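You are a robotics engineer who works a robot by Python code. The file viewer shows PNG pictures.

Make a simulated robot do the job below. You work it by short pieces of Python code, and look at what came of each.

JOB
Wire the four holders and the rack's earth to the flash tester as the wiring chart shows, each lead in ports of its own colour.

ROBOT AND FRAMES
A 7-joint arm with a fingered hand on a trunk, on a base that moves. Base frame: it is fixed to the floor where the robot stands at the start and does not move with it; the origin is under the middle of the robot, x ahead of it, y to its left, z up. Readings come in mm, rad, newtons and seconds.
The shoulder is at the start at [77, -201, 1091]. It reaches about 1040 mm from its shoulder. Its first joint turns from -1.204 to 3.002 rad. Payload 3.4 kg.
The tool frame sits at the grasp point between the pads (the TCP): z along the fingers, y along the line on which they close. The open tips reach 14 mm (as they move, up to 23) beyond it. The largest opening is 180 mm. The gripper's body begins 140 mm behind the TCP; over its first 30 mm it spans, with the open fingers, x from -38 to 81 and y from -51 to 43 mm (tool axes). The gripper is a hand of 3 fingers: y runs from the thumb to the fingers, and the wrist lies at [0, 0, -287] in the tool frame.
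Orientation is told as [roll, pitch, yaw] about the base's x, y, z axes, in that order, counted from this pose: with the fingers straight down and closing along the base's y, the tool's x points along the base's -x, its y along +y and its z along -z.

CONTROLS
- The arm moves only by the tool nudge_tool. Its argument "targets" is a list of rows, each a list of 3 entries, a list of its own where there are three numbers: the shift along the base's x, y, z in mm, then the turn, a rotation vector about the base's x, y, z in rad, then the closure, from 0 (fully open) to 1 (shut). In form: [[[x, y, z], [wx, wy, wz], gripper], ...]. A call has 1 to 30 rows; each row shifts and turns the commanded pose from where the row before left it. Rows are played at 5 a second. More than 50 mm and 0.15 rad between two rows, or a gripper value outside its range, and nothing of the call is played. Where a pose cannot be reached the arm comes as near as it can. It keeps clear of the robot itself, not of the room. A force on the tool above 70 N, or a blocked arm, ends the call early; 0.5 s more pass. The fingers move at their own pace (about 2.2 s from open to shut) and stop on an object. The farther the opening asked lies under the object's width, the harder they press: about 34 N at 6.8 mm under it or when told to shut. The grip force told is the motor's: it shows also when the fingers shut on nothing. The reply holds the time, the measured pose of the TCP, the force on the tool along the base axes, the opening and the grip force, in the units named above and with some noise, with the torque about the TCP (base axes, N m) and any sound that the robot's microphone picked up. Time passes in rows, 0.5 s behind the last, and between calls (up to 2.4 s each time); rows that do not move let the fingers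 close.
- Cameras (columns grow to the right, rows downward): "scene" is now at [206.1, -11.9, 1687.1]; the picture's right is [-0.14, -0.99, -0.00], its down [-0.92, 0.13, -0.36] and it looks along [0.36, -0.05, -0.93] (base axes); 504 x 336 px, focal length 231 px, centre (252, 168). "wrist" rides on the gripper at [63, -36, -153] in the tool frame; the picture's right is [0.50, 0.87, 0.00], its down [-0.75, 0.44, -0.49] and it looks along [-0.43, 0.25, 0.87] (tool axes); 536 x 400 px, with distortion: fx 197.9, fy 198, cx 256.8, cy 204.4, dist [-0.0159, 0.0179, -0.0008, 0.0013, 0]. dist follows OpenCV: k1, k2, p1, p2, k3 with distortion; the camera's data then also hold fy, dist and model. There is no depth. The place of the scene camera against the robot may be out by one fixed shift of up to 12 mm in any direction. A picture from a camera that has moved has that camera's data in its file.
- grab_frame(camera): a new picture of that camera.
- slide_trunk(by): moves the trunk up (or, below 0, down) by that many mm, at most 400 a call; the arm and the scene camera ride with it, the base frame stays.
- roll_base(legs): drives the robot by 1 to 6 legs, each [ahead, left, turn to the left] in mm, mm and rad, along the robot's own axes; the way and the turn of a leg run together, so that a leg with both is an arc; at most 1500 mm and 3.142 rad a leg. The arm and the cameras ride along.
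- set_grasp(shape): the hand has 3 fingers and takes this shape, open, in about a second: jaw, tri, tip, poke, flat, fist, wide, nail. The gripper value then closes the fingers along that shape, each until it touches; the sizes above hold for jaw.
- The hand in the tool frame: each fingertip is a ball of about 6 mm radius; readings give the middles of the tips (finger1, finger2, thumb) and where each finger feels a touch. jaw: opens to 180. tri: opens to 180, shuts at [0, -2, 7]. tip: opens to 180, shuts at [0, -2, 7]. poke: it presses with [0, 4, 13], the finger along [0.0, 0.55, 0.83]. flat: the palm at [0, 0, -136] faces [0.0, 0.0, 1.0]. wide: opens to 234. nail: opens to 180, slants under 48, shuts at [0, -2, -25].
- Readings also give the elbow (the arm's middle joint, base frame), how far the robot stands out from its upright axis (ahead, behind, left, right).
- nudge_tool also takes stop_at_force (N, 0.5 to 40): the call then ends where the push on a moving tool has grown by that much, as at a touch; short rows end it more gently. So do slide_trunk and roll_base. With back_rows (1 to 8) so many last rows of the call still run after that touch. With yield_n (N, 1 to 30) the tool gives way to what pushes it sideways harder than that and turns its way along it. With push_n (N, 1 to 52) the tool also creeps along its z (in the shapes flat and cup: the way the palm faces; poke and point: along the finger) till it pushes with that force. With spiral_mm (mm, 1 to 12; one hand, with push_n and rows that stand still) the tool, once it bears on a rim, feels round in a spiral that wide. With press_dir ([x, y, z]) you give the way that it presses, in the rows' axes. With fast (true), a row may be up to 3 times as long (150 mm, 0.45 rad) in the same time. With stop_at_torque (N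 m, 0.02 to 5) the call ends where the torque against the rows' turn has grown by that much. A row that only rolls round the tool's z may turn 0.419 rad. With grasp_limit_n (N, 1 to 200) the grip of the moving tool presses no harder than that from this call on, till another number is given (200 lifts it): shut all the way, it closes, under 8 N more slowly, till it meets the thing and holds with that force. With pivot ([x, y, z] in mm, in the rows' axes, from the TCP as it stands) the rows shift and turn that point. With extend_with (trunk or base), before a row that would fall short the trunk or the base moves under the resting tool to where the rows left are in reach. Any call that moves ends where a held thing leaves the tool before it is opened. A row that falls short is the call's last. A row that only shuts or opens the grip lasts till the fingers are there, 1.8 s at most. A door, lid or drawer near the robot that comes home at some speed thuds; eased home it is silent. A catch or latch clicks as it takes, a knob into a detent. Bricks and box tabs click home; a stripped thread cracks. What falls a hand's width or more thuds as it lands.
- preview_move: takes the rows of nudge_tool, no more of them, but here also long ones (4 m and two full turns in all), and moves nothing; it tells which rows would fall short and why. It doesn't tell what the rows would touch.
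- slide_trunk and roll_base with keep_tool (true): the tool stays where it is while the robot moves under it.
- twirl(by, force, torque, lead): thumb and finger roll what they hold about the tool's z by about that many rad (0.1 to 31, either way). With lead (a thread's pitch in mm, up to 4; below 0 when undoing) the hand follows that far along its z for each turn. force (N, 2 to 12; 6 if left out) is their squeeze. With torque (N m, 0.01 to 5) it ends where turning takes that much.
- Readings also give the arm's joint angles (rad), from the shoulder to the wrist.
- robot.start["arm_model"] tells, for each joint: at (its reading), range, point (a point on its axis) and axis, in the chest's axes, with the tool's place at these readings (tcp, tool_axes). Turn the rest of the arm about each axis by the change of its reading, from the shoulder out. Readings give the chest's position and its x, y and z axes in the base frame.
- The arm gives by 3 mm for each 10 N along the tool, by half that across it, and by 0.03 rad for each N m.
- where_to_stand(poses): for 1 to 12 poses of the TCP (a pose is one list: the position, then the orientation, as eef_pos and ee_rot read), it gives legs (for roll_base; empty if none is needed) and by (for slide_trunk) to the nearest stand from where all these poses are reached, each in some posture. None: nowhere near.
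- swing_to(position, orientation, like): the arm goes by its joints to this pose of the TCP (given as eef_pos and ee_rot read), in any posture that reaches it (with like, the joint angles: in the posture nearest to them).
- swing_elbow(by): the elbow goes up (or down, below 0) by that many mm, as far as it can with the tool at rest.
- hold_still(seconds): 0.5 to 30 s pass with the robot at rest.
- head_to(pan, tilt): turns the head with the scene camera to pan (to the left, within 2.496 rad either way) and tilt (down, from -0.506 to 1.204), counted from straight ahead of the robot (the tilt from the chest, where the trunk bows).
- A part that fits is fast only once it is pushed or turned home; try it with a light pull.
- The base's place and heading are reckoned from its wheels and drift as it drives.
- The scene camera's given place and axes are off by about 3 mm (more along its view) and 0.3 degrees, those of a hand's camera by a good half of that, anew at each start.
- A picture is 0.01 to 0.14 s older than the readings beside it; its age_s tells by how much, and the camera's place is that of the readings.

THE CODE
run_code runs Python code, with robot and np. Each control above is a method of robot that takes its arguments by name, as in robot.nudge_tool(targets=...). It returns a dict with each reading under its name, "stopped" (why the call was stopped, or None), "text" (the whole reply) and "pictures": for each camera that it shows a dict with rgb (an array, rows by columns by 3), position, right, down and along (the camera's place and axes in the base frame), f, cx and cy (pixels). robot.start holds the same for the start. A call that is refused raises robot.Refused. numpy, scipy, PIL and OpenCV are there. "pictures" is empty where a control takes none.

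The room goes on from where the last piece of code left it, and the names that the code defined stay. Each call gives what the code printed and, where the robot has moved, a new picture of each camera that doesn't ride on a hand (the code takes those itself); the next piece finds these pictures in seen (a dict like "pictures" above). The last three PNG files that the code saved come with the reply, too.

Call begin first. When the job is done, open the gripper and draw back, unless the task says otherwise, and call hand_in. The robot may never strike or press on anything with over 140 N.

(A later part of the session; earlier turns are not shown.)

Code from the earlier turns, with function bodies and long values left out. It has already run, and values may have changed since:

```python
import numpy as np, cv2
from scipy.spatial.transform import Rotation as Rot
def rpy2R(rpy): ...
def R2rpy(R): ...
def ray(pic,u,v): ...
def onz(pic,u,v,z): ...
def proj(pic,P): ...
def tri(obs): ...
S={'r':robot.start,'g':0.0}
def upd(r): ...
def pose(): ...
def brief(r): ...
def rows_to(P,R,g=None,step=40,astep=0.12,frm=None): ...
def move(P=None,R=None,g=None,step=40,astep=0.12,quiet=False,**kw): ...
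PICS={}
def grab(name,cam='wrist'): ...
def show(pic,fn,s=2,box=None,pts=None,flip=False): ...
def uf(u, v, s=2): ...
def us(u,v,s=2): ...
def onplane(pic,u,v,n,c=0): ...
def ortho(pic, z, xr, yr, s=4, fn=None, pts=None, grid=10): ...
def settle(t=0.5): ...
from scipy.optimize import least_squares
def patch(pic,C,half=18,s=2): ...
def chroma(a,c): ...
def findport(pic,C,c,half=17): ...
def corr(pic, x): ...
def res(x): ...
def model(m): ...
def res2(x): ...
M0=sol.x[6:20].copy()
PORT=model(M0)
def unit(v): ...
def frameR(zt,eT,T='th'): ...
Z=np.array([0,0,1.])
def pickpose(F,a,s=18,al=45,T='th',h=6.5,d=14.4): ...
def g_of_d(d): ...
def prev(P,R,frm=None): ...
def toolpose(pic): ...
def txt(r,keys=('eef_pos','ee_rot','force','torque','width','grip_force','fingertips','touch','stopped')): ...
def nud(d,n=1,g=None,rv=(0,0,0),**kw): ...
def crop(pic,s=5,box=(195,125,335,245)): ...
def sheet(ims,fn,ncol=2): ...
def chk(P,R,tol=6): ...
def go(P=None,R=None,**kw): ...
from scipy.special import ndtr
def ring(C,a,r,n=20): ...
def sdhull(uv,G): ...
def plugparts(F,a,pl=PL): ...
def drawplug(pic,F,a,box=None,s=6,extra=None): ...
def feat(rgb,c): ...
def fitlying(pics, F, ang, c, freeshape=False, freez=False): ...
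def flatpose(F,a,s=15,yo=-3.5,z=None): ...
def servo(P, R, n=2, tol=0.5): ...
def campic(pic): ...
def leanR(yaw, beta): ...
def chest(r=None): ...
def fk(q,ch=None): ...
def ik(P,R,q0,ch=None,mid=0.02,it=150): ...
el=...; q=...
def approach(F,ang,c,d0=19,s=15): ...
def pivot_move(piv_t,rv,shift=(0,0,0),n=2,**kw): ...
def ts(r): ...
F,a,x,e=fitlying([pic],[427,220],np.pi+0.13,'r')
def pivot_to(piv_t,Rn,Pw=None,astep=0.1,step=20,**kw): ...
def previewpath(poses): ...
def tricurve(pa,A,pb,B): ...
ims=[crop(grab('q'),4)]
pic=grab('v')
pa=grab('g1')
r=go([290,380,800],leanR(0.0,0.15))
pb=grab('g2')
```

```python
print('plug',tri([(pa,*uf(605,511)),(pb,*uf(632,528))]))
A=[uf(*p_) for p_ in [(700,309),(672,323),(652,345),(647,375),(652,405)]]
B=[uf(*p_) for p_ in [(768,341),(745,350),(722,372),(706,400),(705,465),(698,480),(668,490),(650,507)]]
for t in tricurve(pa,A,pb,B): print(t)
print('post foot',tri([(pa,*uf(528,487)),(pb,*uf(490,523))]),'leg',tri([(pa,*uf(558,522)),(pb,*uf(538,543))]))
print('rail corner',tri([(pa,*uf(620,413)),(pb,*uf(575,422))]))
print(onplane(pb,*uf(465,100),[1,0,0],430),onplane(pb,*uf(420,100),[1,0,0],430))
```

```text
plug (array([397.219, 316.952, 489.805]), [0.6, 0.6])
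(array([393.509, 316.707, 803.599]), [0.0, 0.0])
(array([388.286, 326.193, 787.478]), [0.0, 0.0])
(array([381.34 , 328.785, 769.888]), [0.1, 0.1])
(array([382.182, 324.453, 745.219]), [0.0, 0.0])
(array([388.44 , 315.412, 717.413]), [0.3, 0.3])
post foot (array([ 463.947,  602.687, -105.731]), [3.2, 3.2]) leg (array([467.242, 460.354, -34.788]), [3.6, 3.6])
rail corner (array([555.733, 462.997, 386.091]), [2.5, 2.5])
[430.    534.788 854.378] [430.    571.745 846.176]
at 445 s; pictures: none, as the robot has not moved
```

```python
Rg=leanR(0.45,np.radians(25))
r=go([270,280,780],Rg); print(r['joint angles'],r['elbow'])
r=upd(robot.slide_trunk(by=-250)); print(r['eef_pos'],r['joint angles'],r['elbow'],r['chest position'],r['chest axes'],r['stopped'],r['stands out'])
G=np.array([397,317,490.])
print(previewpath([(G+[-60,-25,30],Rg),(G,Rg)]))
q,e,el=ik(G,Rg,r['joint angles']); print(q,e,el,fk(q)[2][5])
```

```text
Traceback (most recent call last):
  File "code63", line 3, in <module>
    r=go([270,280,780],Rg); print(r['joint angles'],r['elbow'])
  File "code19", line 8, in go
    kw.setdefault('quiet',True); r=move(P,R,**kw); chk(P,R); return r
                                                   ~~~^^^^^
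  File "code19", line 5, in chk
    if e>tol or ea>0.04: raise RuntimeError(f'short by {e:.1f} mm {ea:.3f} rad; stop={S["r"]["stopped"]} joints={S["r"]["joint angles"]}')
                         ^^^^^^^^^^^^^^^^^^^^^^^^^^^^^^^^^^^^^^^^^^^^^^^^^^^^^^^^^^^^^^^^^^^^^^^^^^^^^^^^^^^^^^^^^^^^^^^^^^^^^^^^^^^^^^^^^
RuntimeError: short by 87.6 mm 0.427 rad; stop=None joints=[2.189, -0.202, -2.555, 1.763, -1.194, 0.487, 3.021]
at 447 s; pictures: scene
```

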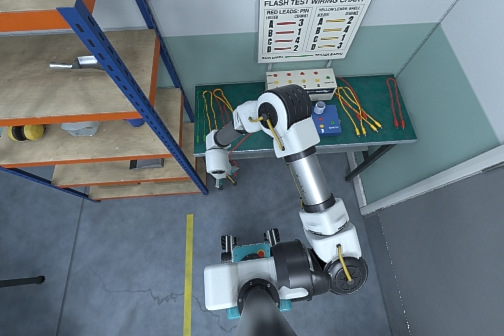

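```python
r=move([290,370,960],leanR(0.3,0.1)); print(r['joint angles'],r['elbow'])
r=upd(robot.swing_elbow(by=-120)); print(r['joint angles'],r['elbow'])
r=go([240,230,1000],leanR(0.5,0.3)); print(r['joint angles'],r['elbow'])
q=np.array(r['joint angles']); ql=q.copy(); ql[4]+=np.pi; ql[5]*=-1; ql[6]-=np.pi
try:
    r=upd(robot.swing_to(position=r['eef_pos'],orientation=r['ee_rot'],like=ql.tolist())); print(r['text'])
except robot.Refused as ex_: print('refused',ex_)
```

```text
t 448.3 pos [290.4, 367.7, 959.6] rot [-0.002, -0.1, 0.299] F [-0.3, 0.2, -0.6] T [0.0, 0.0, -0.03] w 41.3 gf 0.1 stop None
[2.32, 0.075, -2.288, 1.751, -0.948, 0.895, 2.494] [179.2, 73.0, 1439.9]
[1.946, 0.239, -1.827, 1.716, -1.382, 1.312, 2.69] [232.8, 17.2, 1319.5]
[2.066, 0.731, -1.798, 2.236, -1.524, 1.264, 2.56] [145.6, -158.4, 1332.6]
time: 452.7
eef_pos: [239.0, 230.4, 1001.5]
ee_rot: [0.004, -0.295, 0.501]
force: [0.2, -0.3, -0.9]
torque: [0.02, 0.0, -0.02]
width: 41.3
grip_force: 0.0
shape: tri
fingertips: [[22.6, 13.3, 6.2], [-22.9, 12.8, 7.2], [0.3, -26.9, 7.3]]
joint angles: [2.354, 0.646, -2.131, 2.234, -1.407, 1.0, 2.52]
elbow: [119.4, -132.1, 1413.7]
trunk travel left (down, up): [-319.0, 224.0]
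robot x, y, heading: [-166.0, 280.3, -0.012]
stands out: [448.0, 262.0, 253.0, 497.0]
chest position: [-146.1, 276.7, 1213.3]
chest axes: [[0.9982, -0.0112, -0.0592], [0.0114, 0.9999, 0.0035], [0.0592, -0.0042, 0.9982]]
head pan, tilt: [-0.136, 1.201]
at 453 s; pictures: scene
```

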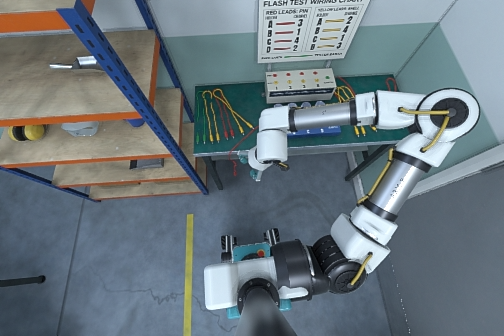

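```python
qt=np.array([2.2,0.9,-2.0,2.3,-1.45,0.25,2.5]); Pt,Rt,pts,_=fk(qt); print(Pt,Rt[:,2],pts[3],pts[5])
qf=qt.copy(); qf[4]+=np.pi; qf[5]*=-1; qf[6]-=np.pi; Pf,Rf,_,_=fk(qf); print(Pf,Rf[:,2])
if Pt[0]<330 and Pt[1]<420 and Pt[2]>900:
    r=upd(robot.swing_to(position=Pt.tolist(),orientation=R2rpy(Rt).tolist(),like=qt.tolist())); print(r['joint angles'],r['eef_pos'])
    r=upd(robot.swing_to(position=Pf.tolist(),orientation=R2rpy(Rf).tolist(),like=qf.tolist())); print(r['joint angles'],r['eef_pos'],r['elbow'])
```

```text
[ 240.977  380.653 1148.282] [ 0.295  0.854 -0.429] [  91.158 -208.096 1342.826] [ 156.459  135.401 1271.459]
[ 367.712  347.663 1169.605] [ 0.294  0.854 -0.429]
[2.166, 0.908, -1.934, 2.302, -1.478, 0.293, 2.534] [242.9, 379.8, 1149.6]
[2.281, 0.864, -2.253, 2.079, -0.269, 0.237, 1.218] [368.1, 346.3, 1169.5] [95.9, -197.4, 1343.8]
at 460 s; pictures: scene
```

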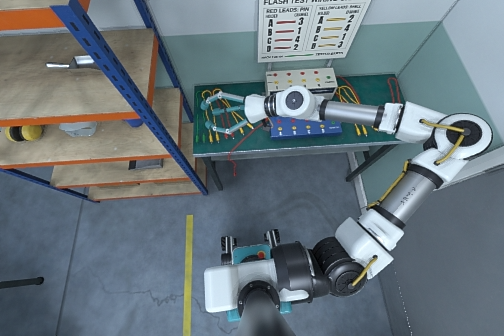

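```python
def swingq(qt,do=True):
    Pt,Rt,pts,_=fk(np.array(qt,float)); print('target',Pt,Rt[:,2],'elbow',pts[3])
    if do:
        r=upd(robot.swing_to(position=Pt.tolist(),orientation=R2rpy(Rt).tolist(),like=list(map(float,qt)))); print(' ->',r['joint angles'],r['eef_pos'],r['elbow'])
swingq([2.28,0.9,-2.2,2.15,0.8,-0.6,0.1],False)
swingq([2.28,0.9,-2.2,2.2,1.5,-1.1,-0.6],False)
swingq([2.28,0.9,-2.2,2.15,0.8,-0.6,0.1])
```

```text
target [ 533.189  188.833 1161.997] [ 0.771  0.395 -0.5  ] elbow [  84.369 -210.429 1340.625]
target [418.367  76.555 996.912] [ 0.345  0.045 -0.938] elbow [  84.369 -210.429 1340.625]
target [ 533.189  188.833 1161.997] [ 0.771  0.395 -0.5  ] elbow [  84.369 -210.429 1340.625]
 -> [2.257, 0.911, -2.154, 2.164, 0.81, -0.634, 0.082] [532.8, 188.0, 1160.2] [87.7, -210.8, 1336.5]
at 462 s; pictures: scene
```

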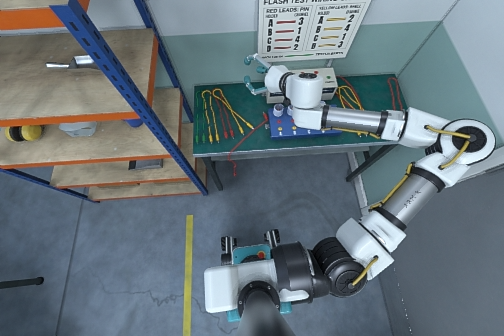

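```python
Rg=leanR(0.1,np.radians(25))
r=go([400,230,1020],Rg); print(r['joint angles'],r['elbow'])
r=go([300,290,950],Rg); print(r['joint angles'],r['elbow'])
r=upd(robot.slide_trunk(by=-200)); print(r['eef_pos'],r['joint angles'],r['elbow'],r['chest position'],r['stopped'],r['stands out'])
print(previewpath([(G+[-70,-10,30],Rg),(G,Rg)])) if 'G' in globals() else None
G=np.array([397,317,490.])
print(previewpath([(G+[-70,-10,30],Rg),(G,Rg)]))
q,e,el=ik(G,Rg,r['joint angles']); print(q,e,el,fk(q)[2][5])
```

```text
[2.309, 0.538, -2.15, 2.255, 1.438, -1.049, 0.014] [143.3, -97.2, 1409.2]
[2.196, 0.38, -2.15, 2.464, 1.19, -1.108, 0.466] [185.1, -41.7, 1384.4]
[298.4, 289.8, 664.6] [2.032, 0.464, -1.937, 2.519, 1.15, -1.374, 0.435] [306.3, -71.6, 1035.9] [-61.3, 277.0, 1008.6] None [553.0, 260.0, 253.0, 430.0]
every row is in reach

[ 1.133  0.424 -1.611  2.027  0.337 -1.543 -0.056] 8.619071321866943e-05 [207.2   -53.258 745.877] [276.332 304.768 750.289]
at 469 s; pictures: scene
```

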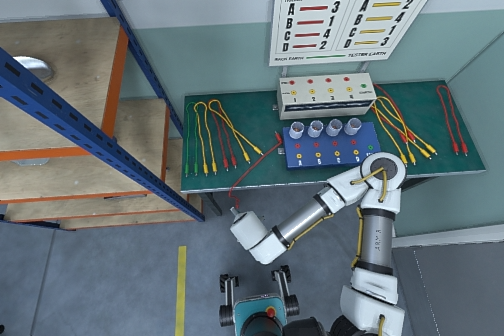

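```python
def gostep(P,R=None,n=3,guard=lambda el:not(el[0]>300 and el[2]<930),**kw):
    p0,Ra=pose(); R=Ra if R is None else R; rv=Rot.from_matrix(R@Ra.T).as_rotvec()
    for i in range(1,n+1):
        r=go(p0+(np.array(P)-p0)*i/n,Rot.from_rotvec(rv*i/n).as_matrix()@Ra,**kw)
        if not guard(r['elbow']): raise RuntimeError(f'elbow low {r["elbow"]}')
    return r
r=gostep([320,305,570],Rg,g=g_of_d(45)); print(r['joint angles'],r['elbow'])
pa=grab('g1')
r=gostep([335,330,530],leanR(-0.3,np.radians(25)),n=2); print(r['joint angles'],r['elbow'])
pb=grab('g2')
sheet([drawplug(p_,G+[0,0,-15],-Z) for p_ in (pa,pb)],'o.png')
show(pb,'w.png',s=2,flip=True)
```

```text
[1.812, 0.347, -2.197, 2.402, 0.614, -1.461, 0.604] [315.9, -32.5, 948.1]
Traceback (most recent call last):
  File "code68", line 10, in <module>
    r=gostep([335,330,530],leanR(-0.3,np.radians(25)),n=2); print(r['joint angles'],r['elbow'])
  File "code68", line 6, in gostep
    if not guard(r['elbow']): raise RuntimeError(f'elbow low {r["elbow"]}')
                              ^^^^^^^^^^^^^^^^^^^^^^^^^^^^^^^^^^^^^^^^^^^^^
RuntimeError: elbow low [320.9, 1.1, 917.6]
at 474 s; pictures: scene
```

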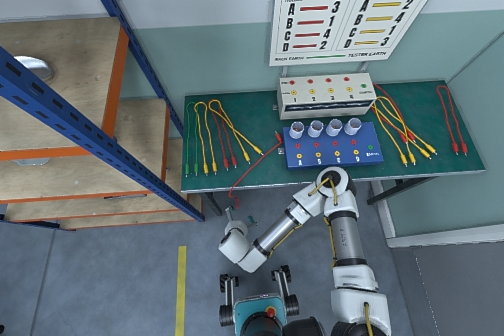

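```python
PHI=M0[0]; EX=np.array([np.cos(PHI),np.sin(PHI),0]); EY=np.array([-np.sin(PHI),np.cos(PHI),0])
def uvw(P): P=np.asarray(P,float); return np.stack([P@EX,P@EY,P[...,2]],-1)
print(uvw([390,222,800]),uvw([416,481,800]),uvw([338,-607,800]),uvw([780,135,950]),uvw([653,94,900]),uvw([767,88,900]),uvw([430,535,850]),uvw(PORT['Ay']),uvw(PORT['1r']))
BOX={'bench':([374,-585,770],[790,510,801]),'rack':([425,-200,800],[605,140,892]),'tester':([643,-190,800],[762,140,901]),'chart':([769,-260,945],[800,190,1260]),'wall':([790,-2000,0],[900,2000,2500]),'shelf':([390,562,0],[800,1500,2000]),'sidewall':([300,-700,0],[900,-600,2500])}
def clearance(q=None,ch=None):
    q=np.array(S['r']['joint angles']) if q is None else q
    p,R,pts,axs=fk(q,ch); segs=[(pts[2],pts[3],62),(pts[3],pts[4],62),(pts[4],pts[5],48),(pts[5],pts[6],60),(pts[6],p-R[:,2]*150,50)]
    best=(1e9,None,None)
    for k,(a_,b_,rad) in enumerate(segs):
        U=uvw(np.linspace(a_,b_,8))
        for n,(lo,hi) in BOX.items():
            d=np.linalg.norm(np.maximum(0,np.maximum(np.array(lo)-U,U-np.array(hi))),axis=1).min()-rad
            if d<best[0]: best=(round(float(d)),n,k)
    return best
def gostep(P,R=None,n=3,minclear=15,**kw):
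    p0,Ra=pose(); R=Ra if R is None else R; rv=Rot.from_matrix(R@Ra.T).as_rotvec()
    for i in range(1,n+1):
        r=go(p0+(np.array(P)-p0)*i/n,Rot.from_rotvec(rv*i/n).as_matrix()@Ra,**kw)
        c=clearance()
        if c[0]<minclear: raise RuntimeError(f'clearance {c} elbow {r["elbow"]}')
    return r
print(clearance())
r=gostep([335,340,530],leanR(-0.3,np.radians(25)),n=2); print(r['joint angles'],r['elbow'],clearance())
pb=grab('g2')
sheet([drawplug(p_,G+[0,0,-15],-Z) for p_ in (pa,pb)],'o.png')
show(pb,'w.png',s=2,flip=True)
```

```text
[374.124 247.821 800.   ] [382.581 507.985 800.   ] [ 378.205 -582.798  800.   ] [769.107 187.346 950.   ] [645.165 137.867 900.   ] [759.31  139.576 900.   ] [392.904 562.807 850.   ] [464.42   99.915 836.442] [734.308  99.976 900.573]
(47, 'rack', 0)
[1.667, 0.159, -2.086, 2.154, 0.759, -1.614, 0.894] [318.2, 39.7, 896.9] (40, 'bench', 1)
at 475 s; pictures: scene, o.png, w.png
```

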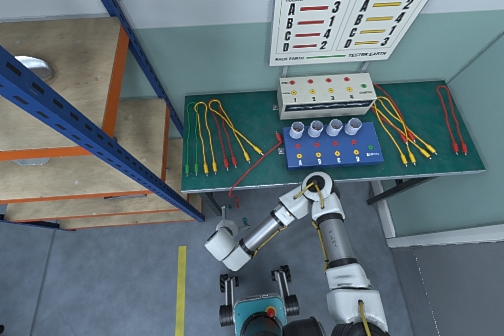

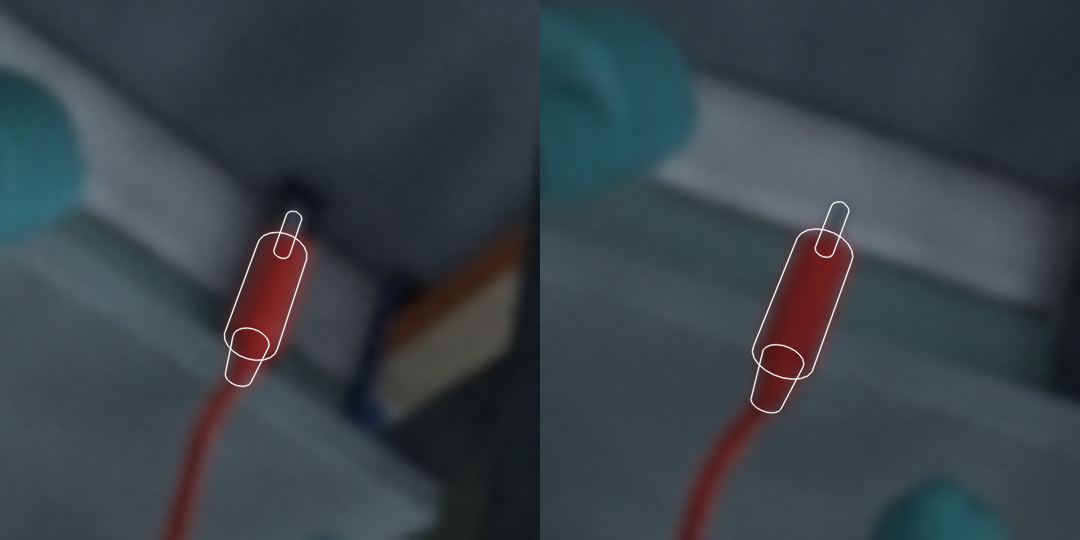

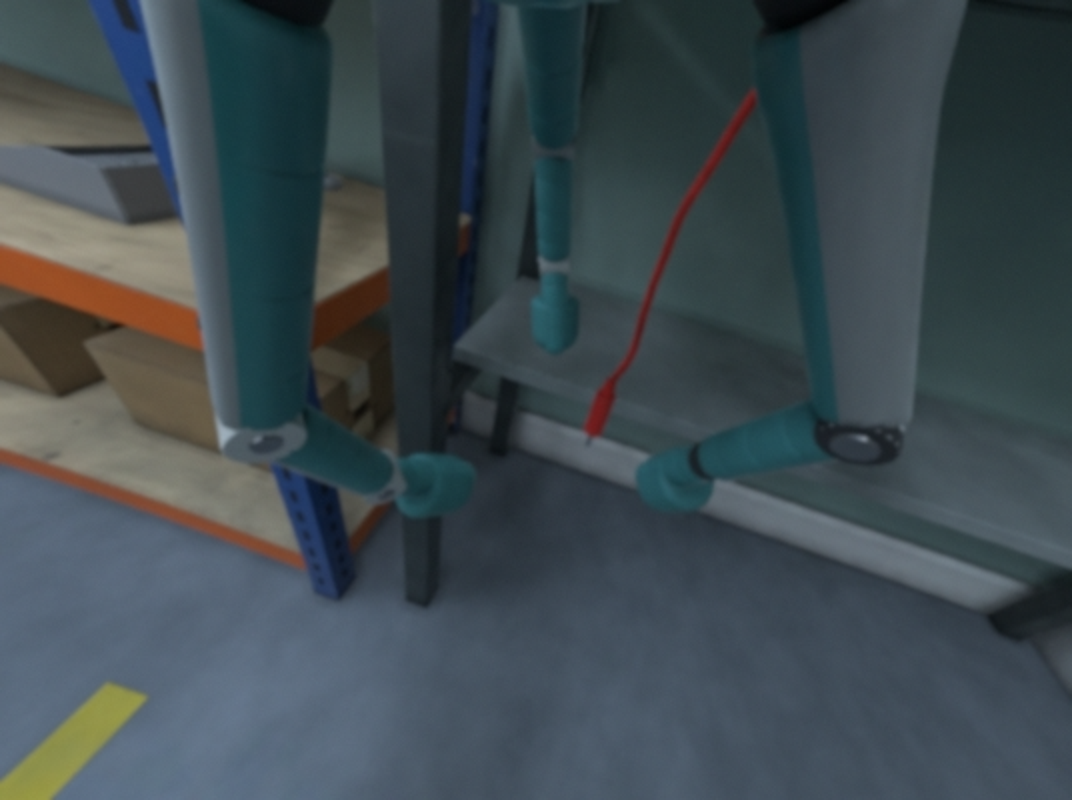

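```python
def fit3d(pics,F,a,c,sig_ang=0.3,sig_pos=20,masks=None,usepin=True,extra=None):
    F0=np.array(F,float);a0=unit(a);u=unit(np.cross(a0,[0.3,0.5,0.81]));v=np.cross(a0,u)
    get=lambda x:(F0+x[:3],unit(a0+x[3]*u+x[4]*v))
    x=np.zeros(5)
    for it in range(2):
        F,a=get(x);D=[]
        for k,pic in enumerate(pics):
            uv=proj(pic,np.vstack([ring(F+a*17,a,6),ring(F+a*3,a,11),ring(F-a*38,a,11)]))
            lo=np.clip(uv.min(0).astype(int),0,[535,399]);hi=np.clip(uv.max(0).astype(int)+2,0,[536,400])
            U,V=np.meshgrid(np.arange(lo[0],hi[0]),np.arange(lo[1],hi[1]));Gd=np.stack([U.ravel(),V.ravel()],1).astype(float)
            Gd=Gd[sdhull(uv,Gd)<0]
            if masks is not None and masks[k] is not None: Gd=Gd[masks[k][Gd[:,1].astype(int),Gd[:,0].astype(int)]]
            px=pic['rgb'][Gd[:,1].astype(int),Gd[:,0].astype(int)]
            D.append((pic,Gd,feat(px,c),px[:,2].astype(float) if c!='g' else px[:,0].astype(float)))
        def rs(x):
            F,a=get(x);out=[]
            for pic,Gd,f,b in D:
                cb,ct,cp=[ndtr(-sdhull(proj(pic,p_),Gd)/1.0) for p_ in plugparts(F,a)]
                cp=cp*(1-cb); ct=ct*(1-cb)
                A=np.stack([np.ones(len(Gd)),cb,ct,cp],1)
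                k=np.linalg.lstsq(A,f,rcond=None)[0]; out.append((A@k-f)/max(abs(k[1]),25)*4)
                if usepin:
                    k=np.linalg.lstsq(A,b,rcond=None)[0]; out.append((A@k-b)/80*2)
            out+=[x[:3]/sig_pos,x[3:]/sig_ang]
            if extra is not None: out.append(extra(F,a))
            return np.concatenate(out)
        sol=least_squares(rs,x,loss='soft_l1',x_scale=[1,1,1,.03,.03]); x=sol.x
    return *get(x),float(np.sqrt(np.mean(sol.fun**2)))
F,a,e=fit3d([pa,pb],G+[0,0,-15],-Z,'r',sig_ang=0.1,usepin=False); print(F,a,e)
ims=[drawplug(p_,F,a) for p_ in (pa,pb)]
Rg=leanR(0.0,np.radians(22)); C=F-17*a; Pg=C-Rg@[0,0,8]
r=gostep(Pg+[-45,6,0],Rg,n=2,g=g_of_d(32)); print(clearance(),r['joint angles'],r['elbow'])
pc=grab('g3'); F,a,e=fit3d([pa,pb,pc],F,a,'r',sig_ang=0.1,usepin=False); print(F,a,e); C=F-17*a; Pg=C-Rg@[0,0,8]
ims.append(drawplug(pc,F,a))
r=gostep(Pg+[-15,5,0],Rg,n=2,step=8); print(clearance())
pic=servo(Pg,Rg); print(toolpose(pic)[0]-Pg,clearance()); ims.append(drawplug(pic,F,a))
sheet(ims,'o.png')
```

```text
[395.488 317.75  476.258] [-0.011  0.007 -1.   ] 0.4135918380651439
(36, 'bench', 1) [1.707, 0.279, -2.183, 2.164, 0.646, -1.367, 0.59] [314.8, -7.4, 906.0]
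[394.781 318.024 475.909] [-0.047  0.016 -0.999] 0.45594716475548835
(30, 'bench', 1)
[-0.413 -0.345 -1.606] (27, 'bench', 1)
at 480 s; pictures: scene, o.png
```

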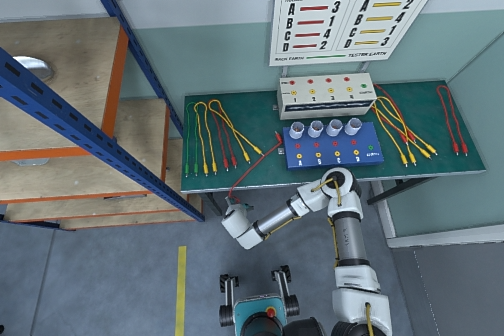

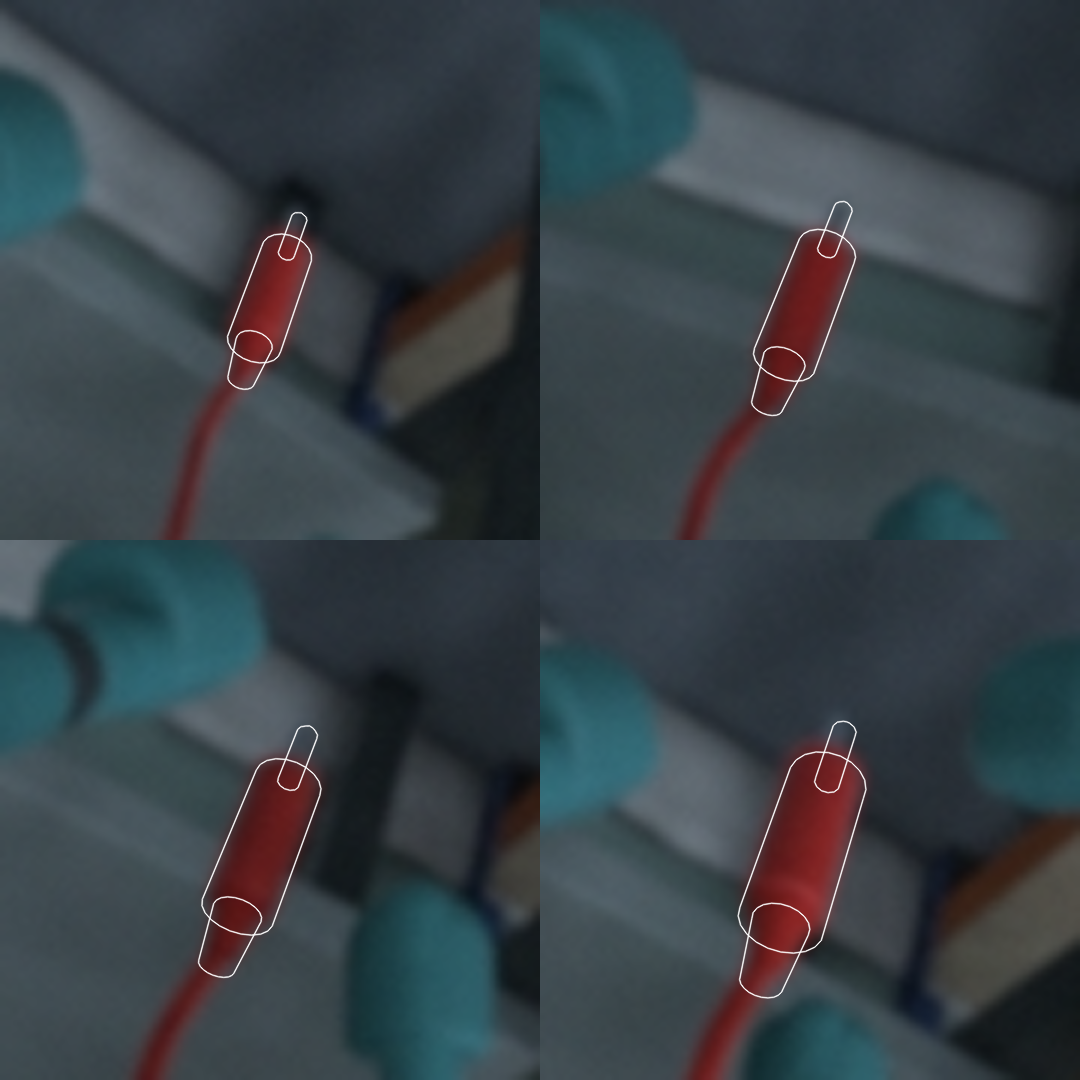

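```python
F,a,e=fit3d([pa,pb,pc,pic],F,a,'r',sig_ang=0.1,usepin=False); print(F,a,e); C=F-17*a; Pg=C-Rg@[0,0,8]
pic=servo(Pg,Rg); print(toolpose(pic)[0]-Pg); 
BOXH=(215,135,305,225)
ims=[crop(pic,6,BOXH)]
r=nud([0,0,0],2,g=g_of_d(17)); ims.append(crop(grab('q'),6,BOXH))
r=nud([0,0,0],3,g=1.0,grasp_limit_n=5); ts(r); ims.append(crop(grab('q'),6,BOXH))
r=nud([0,0,0],3,g=1.0,grasp_limit_n=15); ts(r); ims.append(crop(grab('q'),6,BOXH))
r=settle(2); ts(r); ims.append(crop(grab('q'),6,BOXH))
sheet(ims,'o.png',3)
```

```text
[394.776 317.933 475.302] [-0.051  0.011 -0.999] 0.5067617122253109
[-1.711  1.517  1.262]
F [-0.1, 0.0, -0.8] w 8.4 gf 4.0 tips [[8, 5, 7], [-9, 5, 8], [0, -11, 8]] touch [[4.9, 2.0, 8.9], [-4.9, 3.2, 7.0], [-0.2, -6.8, 7.1]] 
F [-0.2, -0.4, -0.4] w 9.8 gf 13.6 tips [[8, 3, 7], [-8, 5, 7], [0, -10, 6]] touch [[5.0, 3.3, 6.9], [-5.9, 4.0, 6.7], [-0.1, -5.8, 5.8]] 
F [-0.6, -0.6, 0.4] w 9.7 gf 13.8 tips [[8, 3, 7], [-8, 5, 7], [0, -10, 6]] touch [[4.6, 3.5, 7.0], [-5.7, 3.1, 6.7], [0.0, -5.8, 6.0]]
at 487 s; pictures: scene, o.png
```

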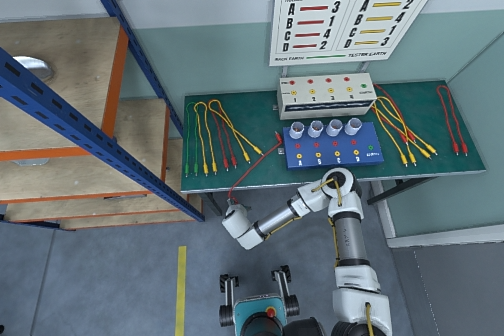

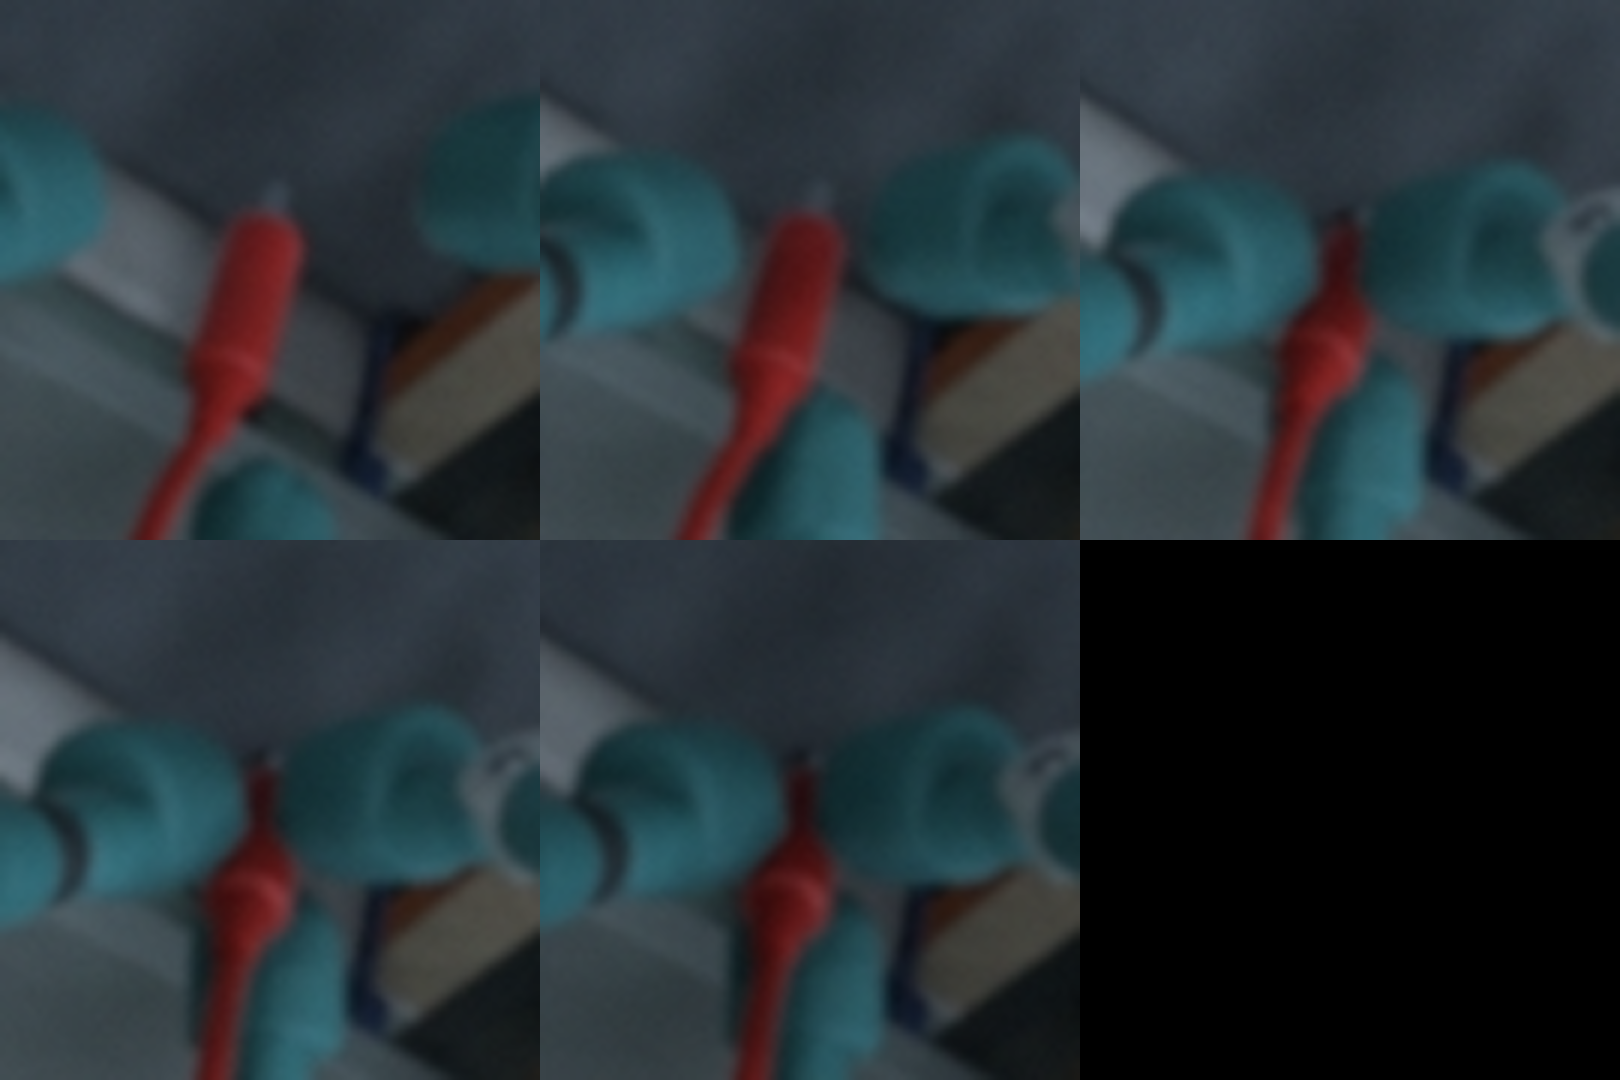

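```python
r=gostep(pose()[0]+[-70,0,60],n=2); print(clearance())
r=gostep([320,300,760],n=3); print(clearance(),r['joint angles'],r['elbow'])
r=upd(robot.slide_trunk(by=200,keep_tool=True)); print(r['eef_pos'],r['joint angles'],r['elbow'],r['stopped'],clearance())
r=gostep([330,280,900],n=2); ts(r); print(r['joint angles'],r['elbow'])
pic=grab('ih'); show(pic,'w.png',s=2,flip=True)
def tealmask(rgb,dil=3):
    a=rgb.astype(float);R_,G_,B_=a[...,0],a[...,1],a[...,2]
    m=((G_-R_>18)&(B_-R_>18)&(np.abs(G_-B_)<0.22*G_+4)).astype(np.uint8)
    return cv2.dilate(m,np.ones((dil,dil),np.uint8))>0
cp=campic(pic); Ft=np.array([3,0,23.]);at=unit([0.17,0,1])
show(pic,'w2.png',s=12,box=(225,150,295,220))
```

```text
(51, 'rack', 0)
Traceback (most recent call last):
  File "code72", line 3, in <module>
    r=gostep([320,300,760],n=3); print(clearance(),r['joint angles'],r['elbow'])
  File "code69", line 19, in gostep
    r=go(p0+(np.array(P)-p0)*i/n,Rot.from_rotvec(rv*i/n).as_matrix()@Ra,**kw)
  File "code19", line 8, in go
    kw.setdefault('quiet',True); r=move(P,R,**kw); chk(P,R); return r
                                                   ~~~^^^^^
  File "code19", line 5, in chk
    if e>tol or ea>0.04: raise RuntimeError(f'short by {e:.1f} mm {ea:.3f} rad; stop={S["r"]["stopped"]} joints={S["r"]["joint angles"]}')
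                         ^^^^^^^^^^^^^^^^^^^^^^^^^^^^^^^^^^^^^^^^^^^^^^^^^^^^^^^^^^^^^^^^^^^^^^^^^^^^^^^^^^^^^^^^^^^^^^^^^^^^^^^^^^^^^^^^^
RuntimeError: short by 51.3 mm 0.001 rad; stop=None joints=[1.525, 0.363, -1.454, 2.515, 0.96, -2.016, 0.379]
at 493 s; pictures: scene
```

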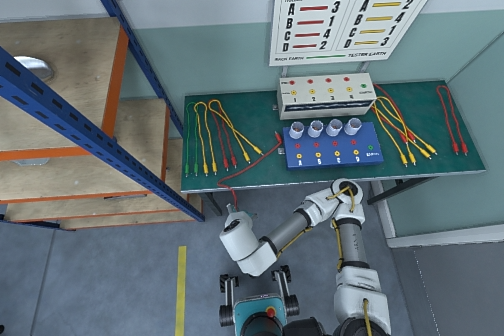

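```python
r=upd(robot.slide_trunk(by=200,keep_tool=True)); print(r['eef_pos'],r['joint angles'],r['elbow'],r['stopped'],clearance())
r=gostep([335,300,800],n=1); print(r['joint angles'],r['elbow'])
r=gostep([350,280,900],n=2); ts(r); print(r['joint angles'],r['elbow'])
pic=grab('ih'); show(pic,'w.png',s=2,flip=True)
def tealmask(rgb,dil=3):
    a=rgb.astype(float);R_,G_,B_=a[...,0],a[...,1],a[...,2]
    m=((G_-R_>18)&(B_-R_>18)&(np.abs(G_-B_)<0.22*G_+4)).astype(np.uint8)
    return cv2.dilate(m,np.ones((dil,dil),np.uint8))>0
show(pic,'w2.png',s=12,box=(225,150,295,220))
```

```text
[319.6, 304.3, 709.2] [1.131, 0.424, -1.824, 2.065, 0.564, -1.491, 0.209] [181.2, -53.8, 1027.2] None (93, 'bench', 4)
[1.257, 0.456, -1.707, 2.19, 0.744, -1.602, 0.183] [197.5, -63.9, 1070.8]
F [0.3, 0.0, -0.3] w 10.3 gf 15.3 tips [[7, 4, 6], [-8, 5, 8], [0, -8, 6]] touch [[3.8, 3.3, 6.9], [-5.8, 3.1, 6.6], [-0.8, -6.1, 5.8]] 
[1.405, 0.508, -1.543, 2.274, 0.984, -1.696, 0.134] [211.2, -85.9, 1130.4]
at 500 s; pictures: scene, w.png, w2.png
```

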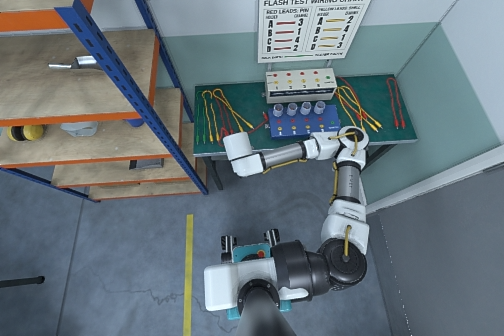

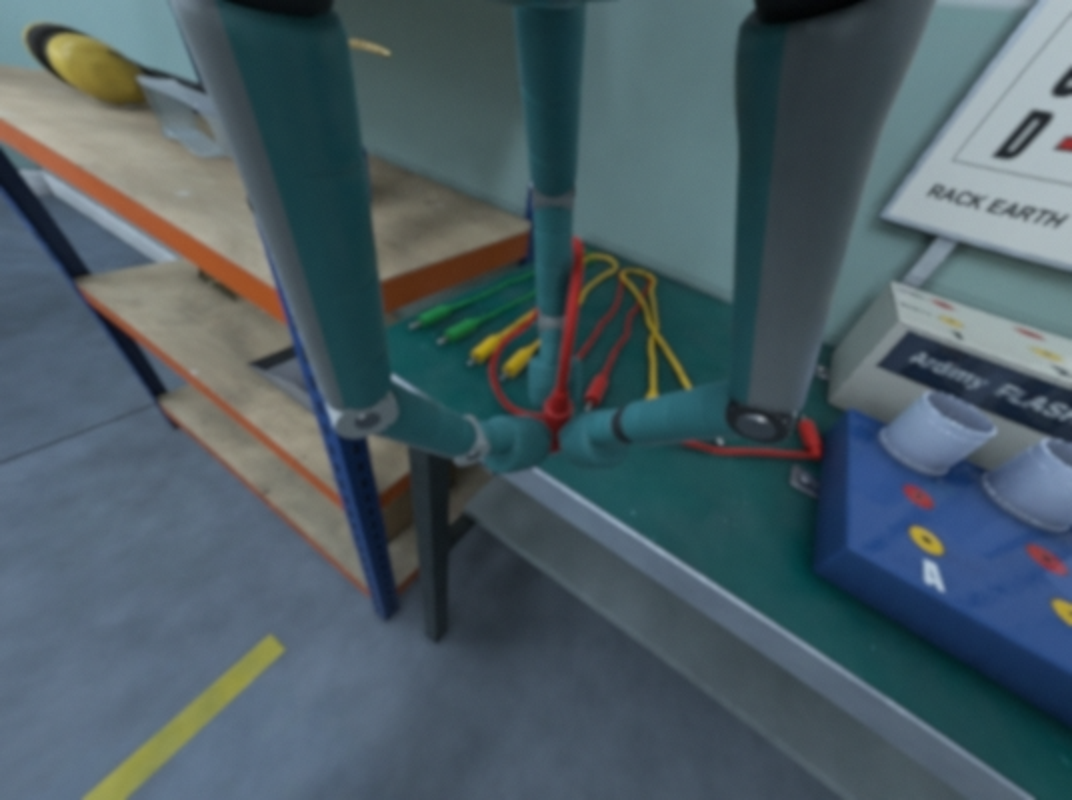

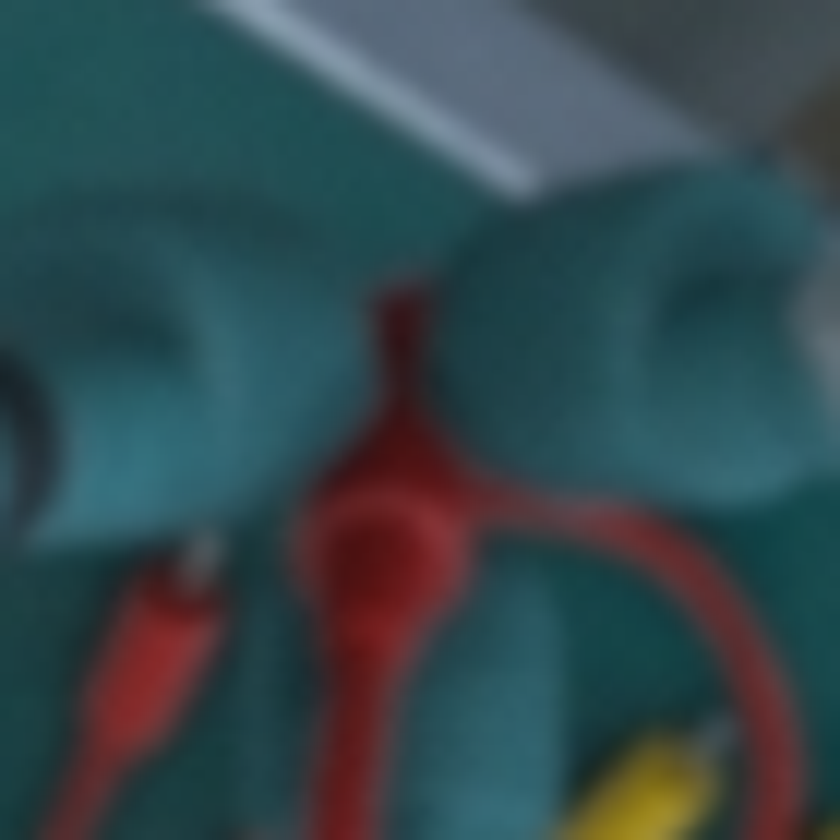

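```python
r=gostep([480,230,990],leanR(0.3,0.15),n=2,step=25)
r=upd(robot.roll_base(legs=[[190,-80,0]],keep_tool=True)); print(r['robot x, y, heading'],r['joint angles'],r['elbow'],r['stopped'])
r=gostep([640,90,1000],leanR(0.455,0.12),n=3,step=25); ts(r); print(r['joint angles'],r['elbow'],clearance())
PORT0={k:v.copy() for k,v in PORT.items()}
W={'t':np.zeros(3),'phi':0.0}; CEN=np.array([600,-50,0.])
def ports(Wx=None):
    Wx=Wx or W; Rz=Rot.from_rotvec([0,0,Wx['phi']]).as_matrix()
    return {k:Rz@(v-CEN)+CEN+Wx['t'] for k,v in PORT0.items()}
USED=set()
def portobs(pic,Pp=None,skip=()):
    Pp=Pp or ports(); obs=[]
    for n,C in Pp.items():
        if n in USED or n in skip: continue
        f=findport(pic,C,n[1])
        if f is None: continue
        Q,ev=f
        if ev[0]>8.3 and ev[1]/ev[0]<1.1 and ev[1]<11.0: obs.append((n,proj(pic,Q)[0],Q-C))
    return obs
def localize(pics,sig_t=(6,6,2),sig_phi=0.01,verbose=True,update=True):
    O=[(p_,portobs(p_)) for p_ in pics]
    def rs(x):
        Pp=ports({'t':W['t']+x[:3],'phi':W['phi']+x[3]}); out=[x[:3]/np.array(sig_t),[x[3]/sig_phi]]
        for p_,obs in O:
            for n,uv,_ in obs: out.append((proj(p_,Pp[n])[0]-uv)/0.25)
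        return np.concatenate(out)
    sol=least_squares(rs,np.zeros(4),loss='soft_l1',x_scale=[1,1,1,.003]); Wn={'t':W['t']+sol.x[:3],'phi':W['phi']+sol.x[3]}
    if verbose: print('ports',[[o[0] for o in obs] for _,obs in O],'shift',sol.x,'rms px',round(float(np.sqrt(np.mean(sol.fun[4:]**2))*.25),2) if len(sol.fun)>4 else None)
    if update: W.update(Wn)
    return Wn
pic=grab('l1'); localize([pic]); localize([pic]); print(W)
show(pic,'w.png',s=3,flip=True,pts=proj(pic,list(ports().values())))
```

```text
[20.1, 199.9, -0.012] [1.59, 0.438, -1.36, 2.243, 1.506, -1.731, -0.105] [412.5, -142.9, 1198.1] None
F [-0.3, 0.9, 0.2] w 10.3 gf 15.1 tips [[7, 4, 6], [-8, 5, 8], [0, -8, 6]] touch [[4.6, 3.7, 6.9], [-6.1, 3.5, 6.6], [0.2, -5.0, 6.1]] 
[1.585, 0.611, -1.312, 1.81, 1.503, -1.714, -0.859] [384.1, -201.7, 1198.4] (106, 'chart', 3)
ports [['Ar', '1y', '1r', '2y', '2r', '3r']] shift [-1.427 -2.544  0.337 -0.005] rms px 0.03
ports [['Ar', '1y', '1r', '2y', '2r', '3r']] shift [-0.007  0.005  0.009 -0.   ] rms px 0.03
{'t': array([-1.434, -2.539,  0.346]), 'phi': np.float64(-0.0048506546182772664)}
at 511 s; pictures: scene, w.png
```

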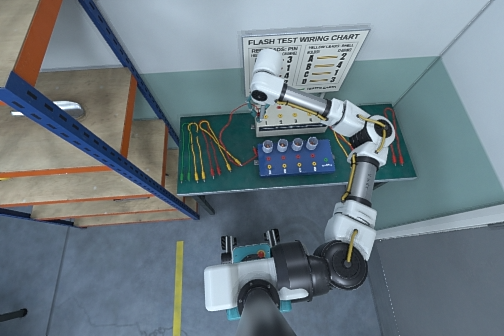

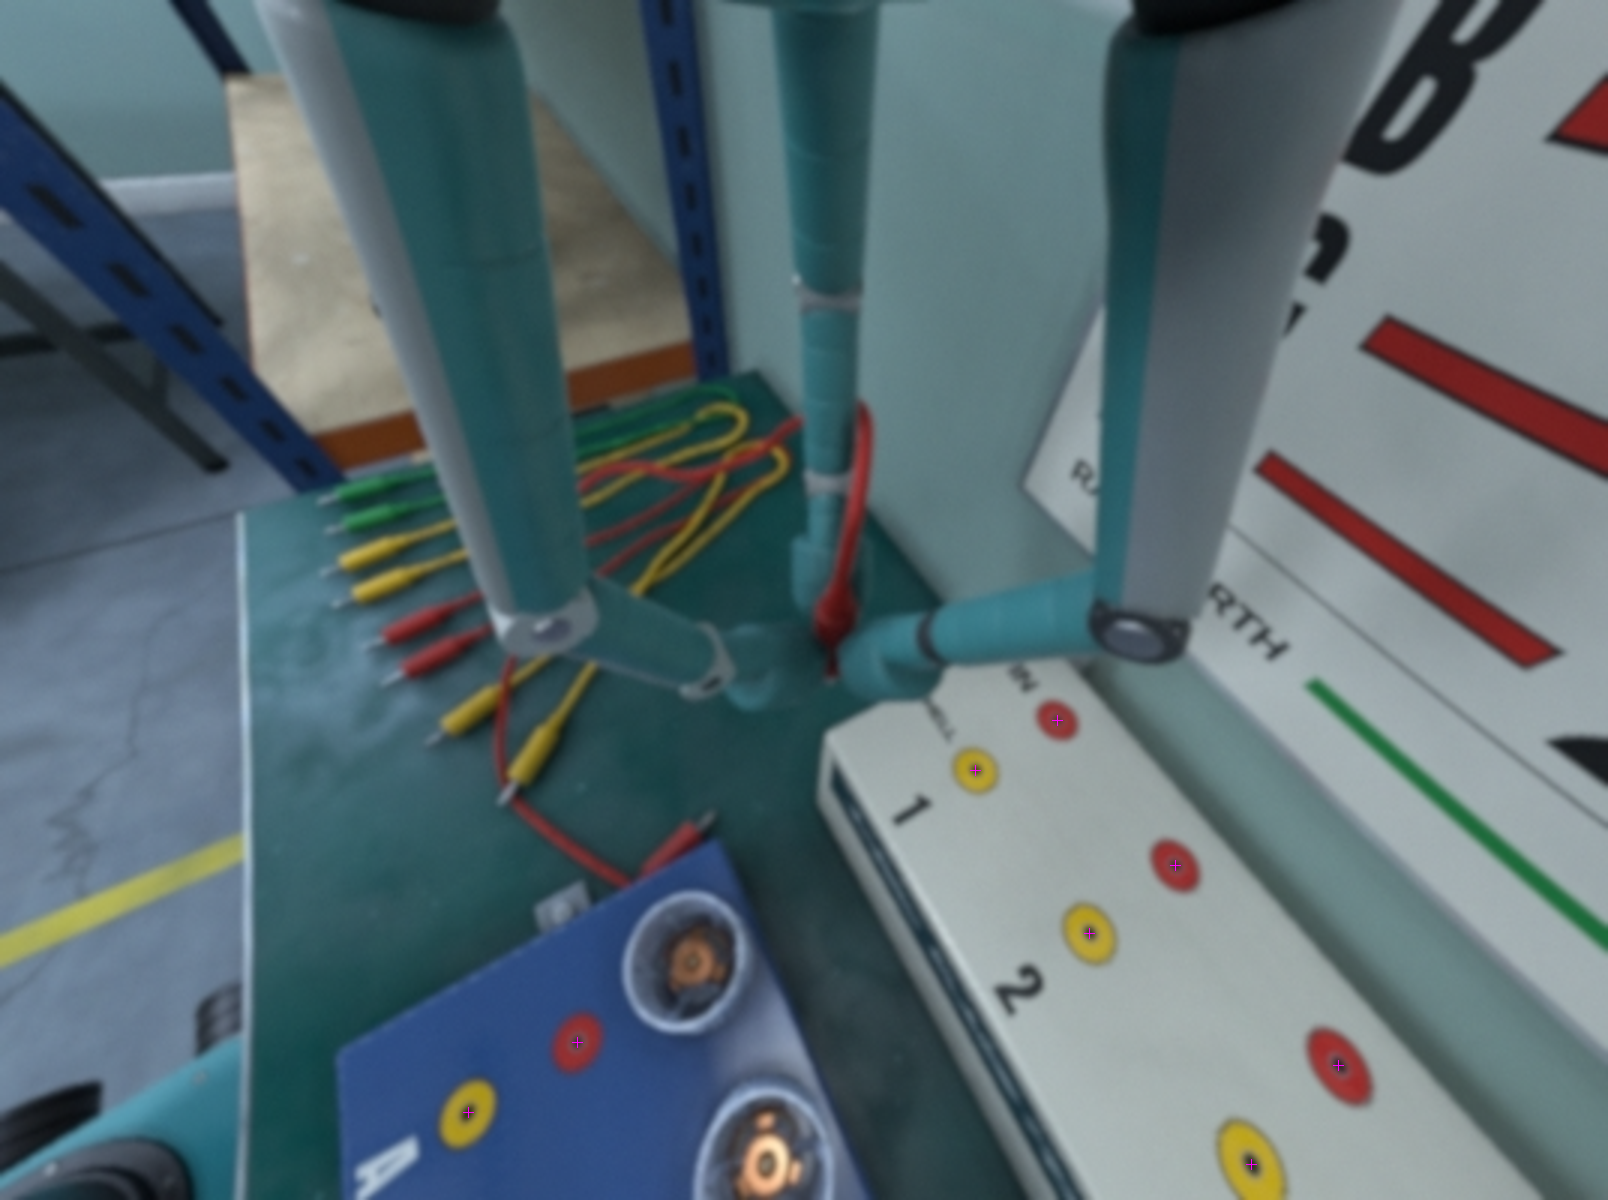

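```python
def topic0(pic,Wx):
    # the picture's camera pose in the port map's frame
    Rz=Rot.from_rotvec([0,0,-Wx['phi']]).as_matrix(); q=dict(pic)
    q['position']=Rz@(pic['position']-CEN-Wx['t'])+CEN
    for k in('right','down','along'): q[k]=Rz@pic[k]
    return q
l1=topic0(PICS['l1'],W); h1=topic0(PICS['h1'],localize([PICS['h1']],update=False))
for nm,a_,b_ in [('corner',(1023,488),(690,565)),('Dbar TL',(1271,452),(950,421)),('Dbar BL',(1255,469),(938,442)),('Cbar TL',(1388,316),(1008,301))]:
    P_,e_=tri([(l1,*uf(*a_,3)),(h1,*uf(*b_,3))]); print(nm,uvw(P_),e_)
def fithand(pic,c,Ft=None,at=None,cen=None):
    cp=campic(pic); Ft=np.array([0.5,0,20.]) if Ft is None else Ft; at=unit([0.03,0,1]) if at is None else at
    cen=np.array([-0.3,0.3,6.5]) if cen is None else cen
    m=~tealmask(pic['rgb']); m[192:]=True; m[207:]=False
    ex_=lambda F,a:((F-cen)-((F-cen)@a)*a)/0.15
    return fit3d([cp],Ft,at,c,sig_ang=0.2,sig_pos=5,masks=[m],usepin=False,extra=ex_)
Ft,at,e=fithand(PICS['l1'],'r'); print(Ft,at,e,Ft+14*at)
Ft2,at2,e=fithand(PICS['ih'],'r'); print(Ft2,at2,e,Ft2+14*at2)
sheet([drawplug(campic(PICS['l1']),Ft,at,(230,155,285,215),12),drawplug(campic(PICS['ih']),Ft2,at2,(230,155,285,215),12)],'o.png')
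```

```text
ports [['1y', '1r', '2r']] shift [-0.218  0.873 -0.532  0.   ] rms px 0.06
corner [766.523 186.726 952.525] [0.4, 0.4]
Dbar TL [ 765.354  112.858 1034.366] [0.3, 0.3]
Dbar BL [ 765.757  113.443 1027.087] [0.1, 0.1]
Cbar TL [ 765.843  113.209 1075.322] [0.4, 0.4]
[ 0.715  1.365 19.764] [0.072 0.016 0.997] 0.8092299705932731 [ 1.719  1.594 33.726]
[ 2.145  4.039 22.471] [0.147 0.084 0.986] 1.2049587935768082 [ 4.197  5.208 36.27 ]
at 511 s; pictures: o.png
```

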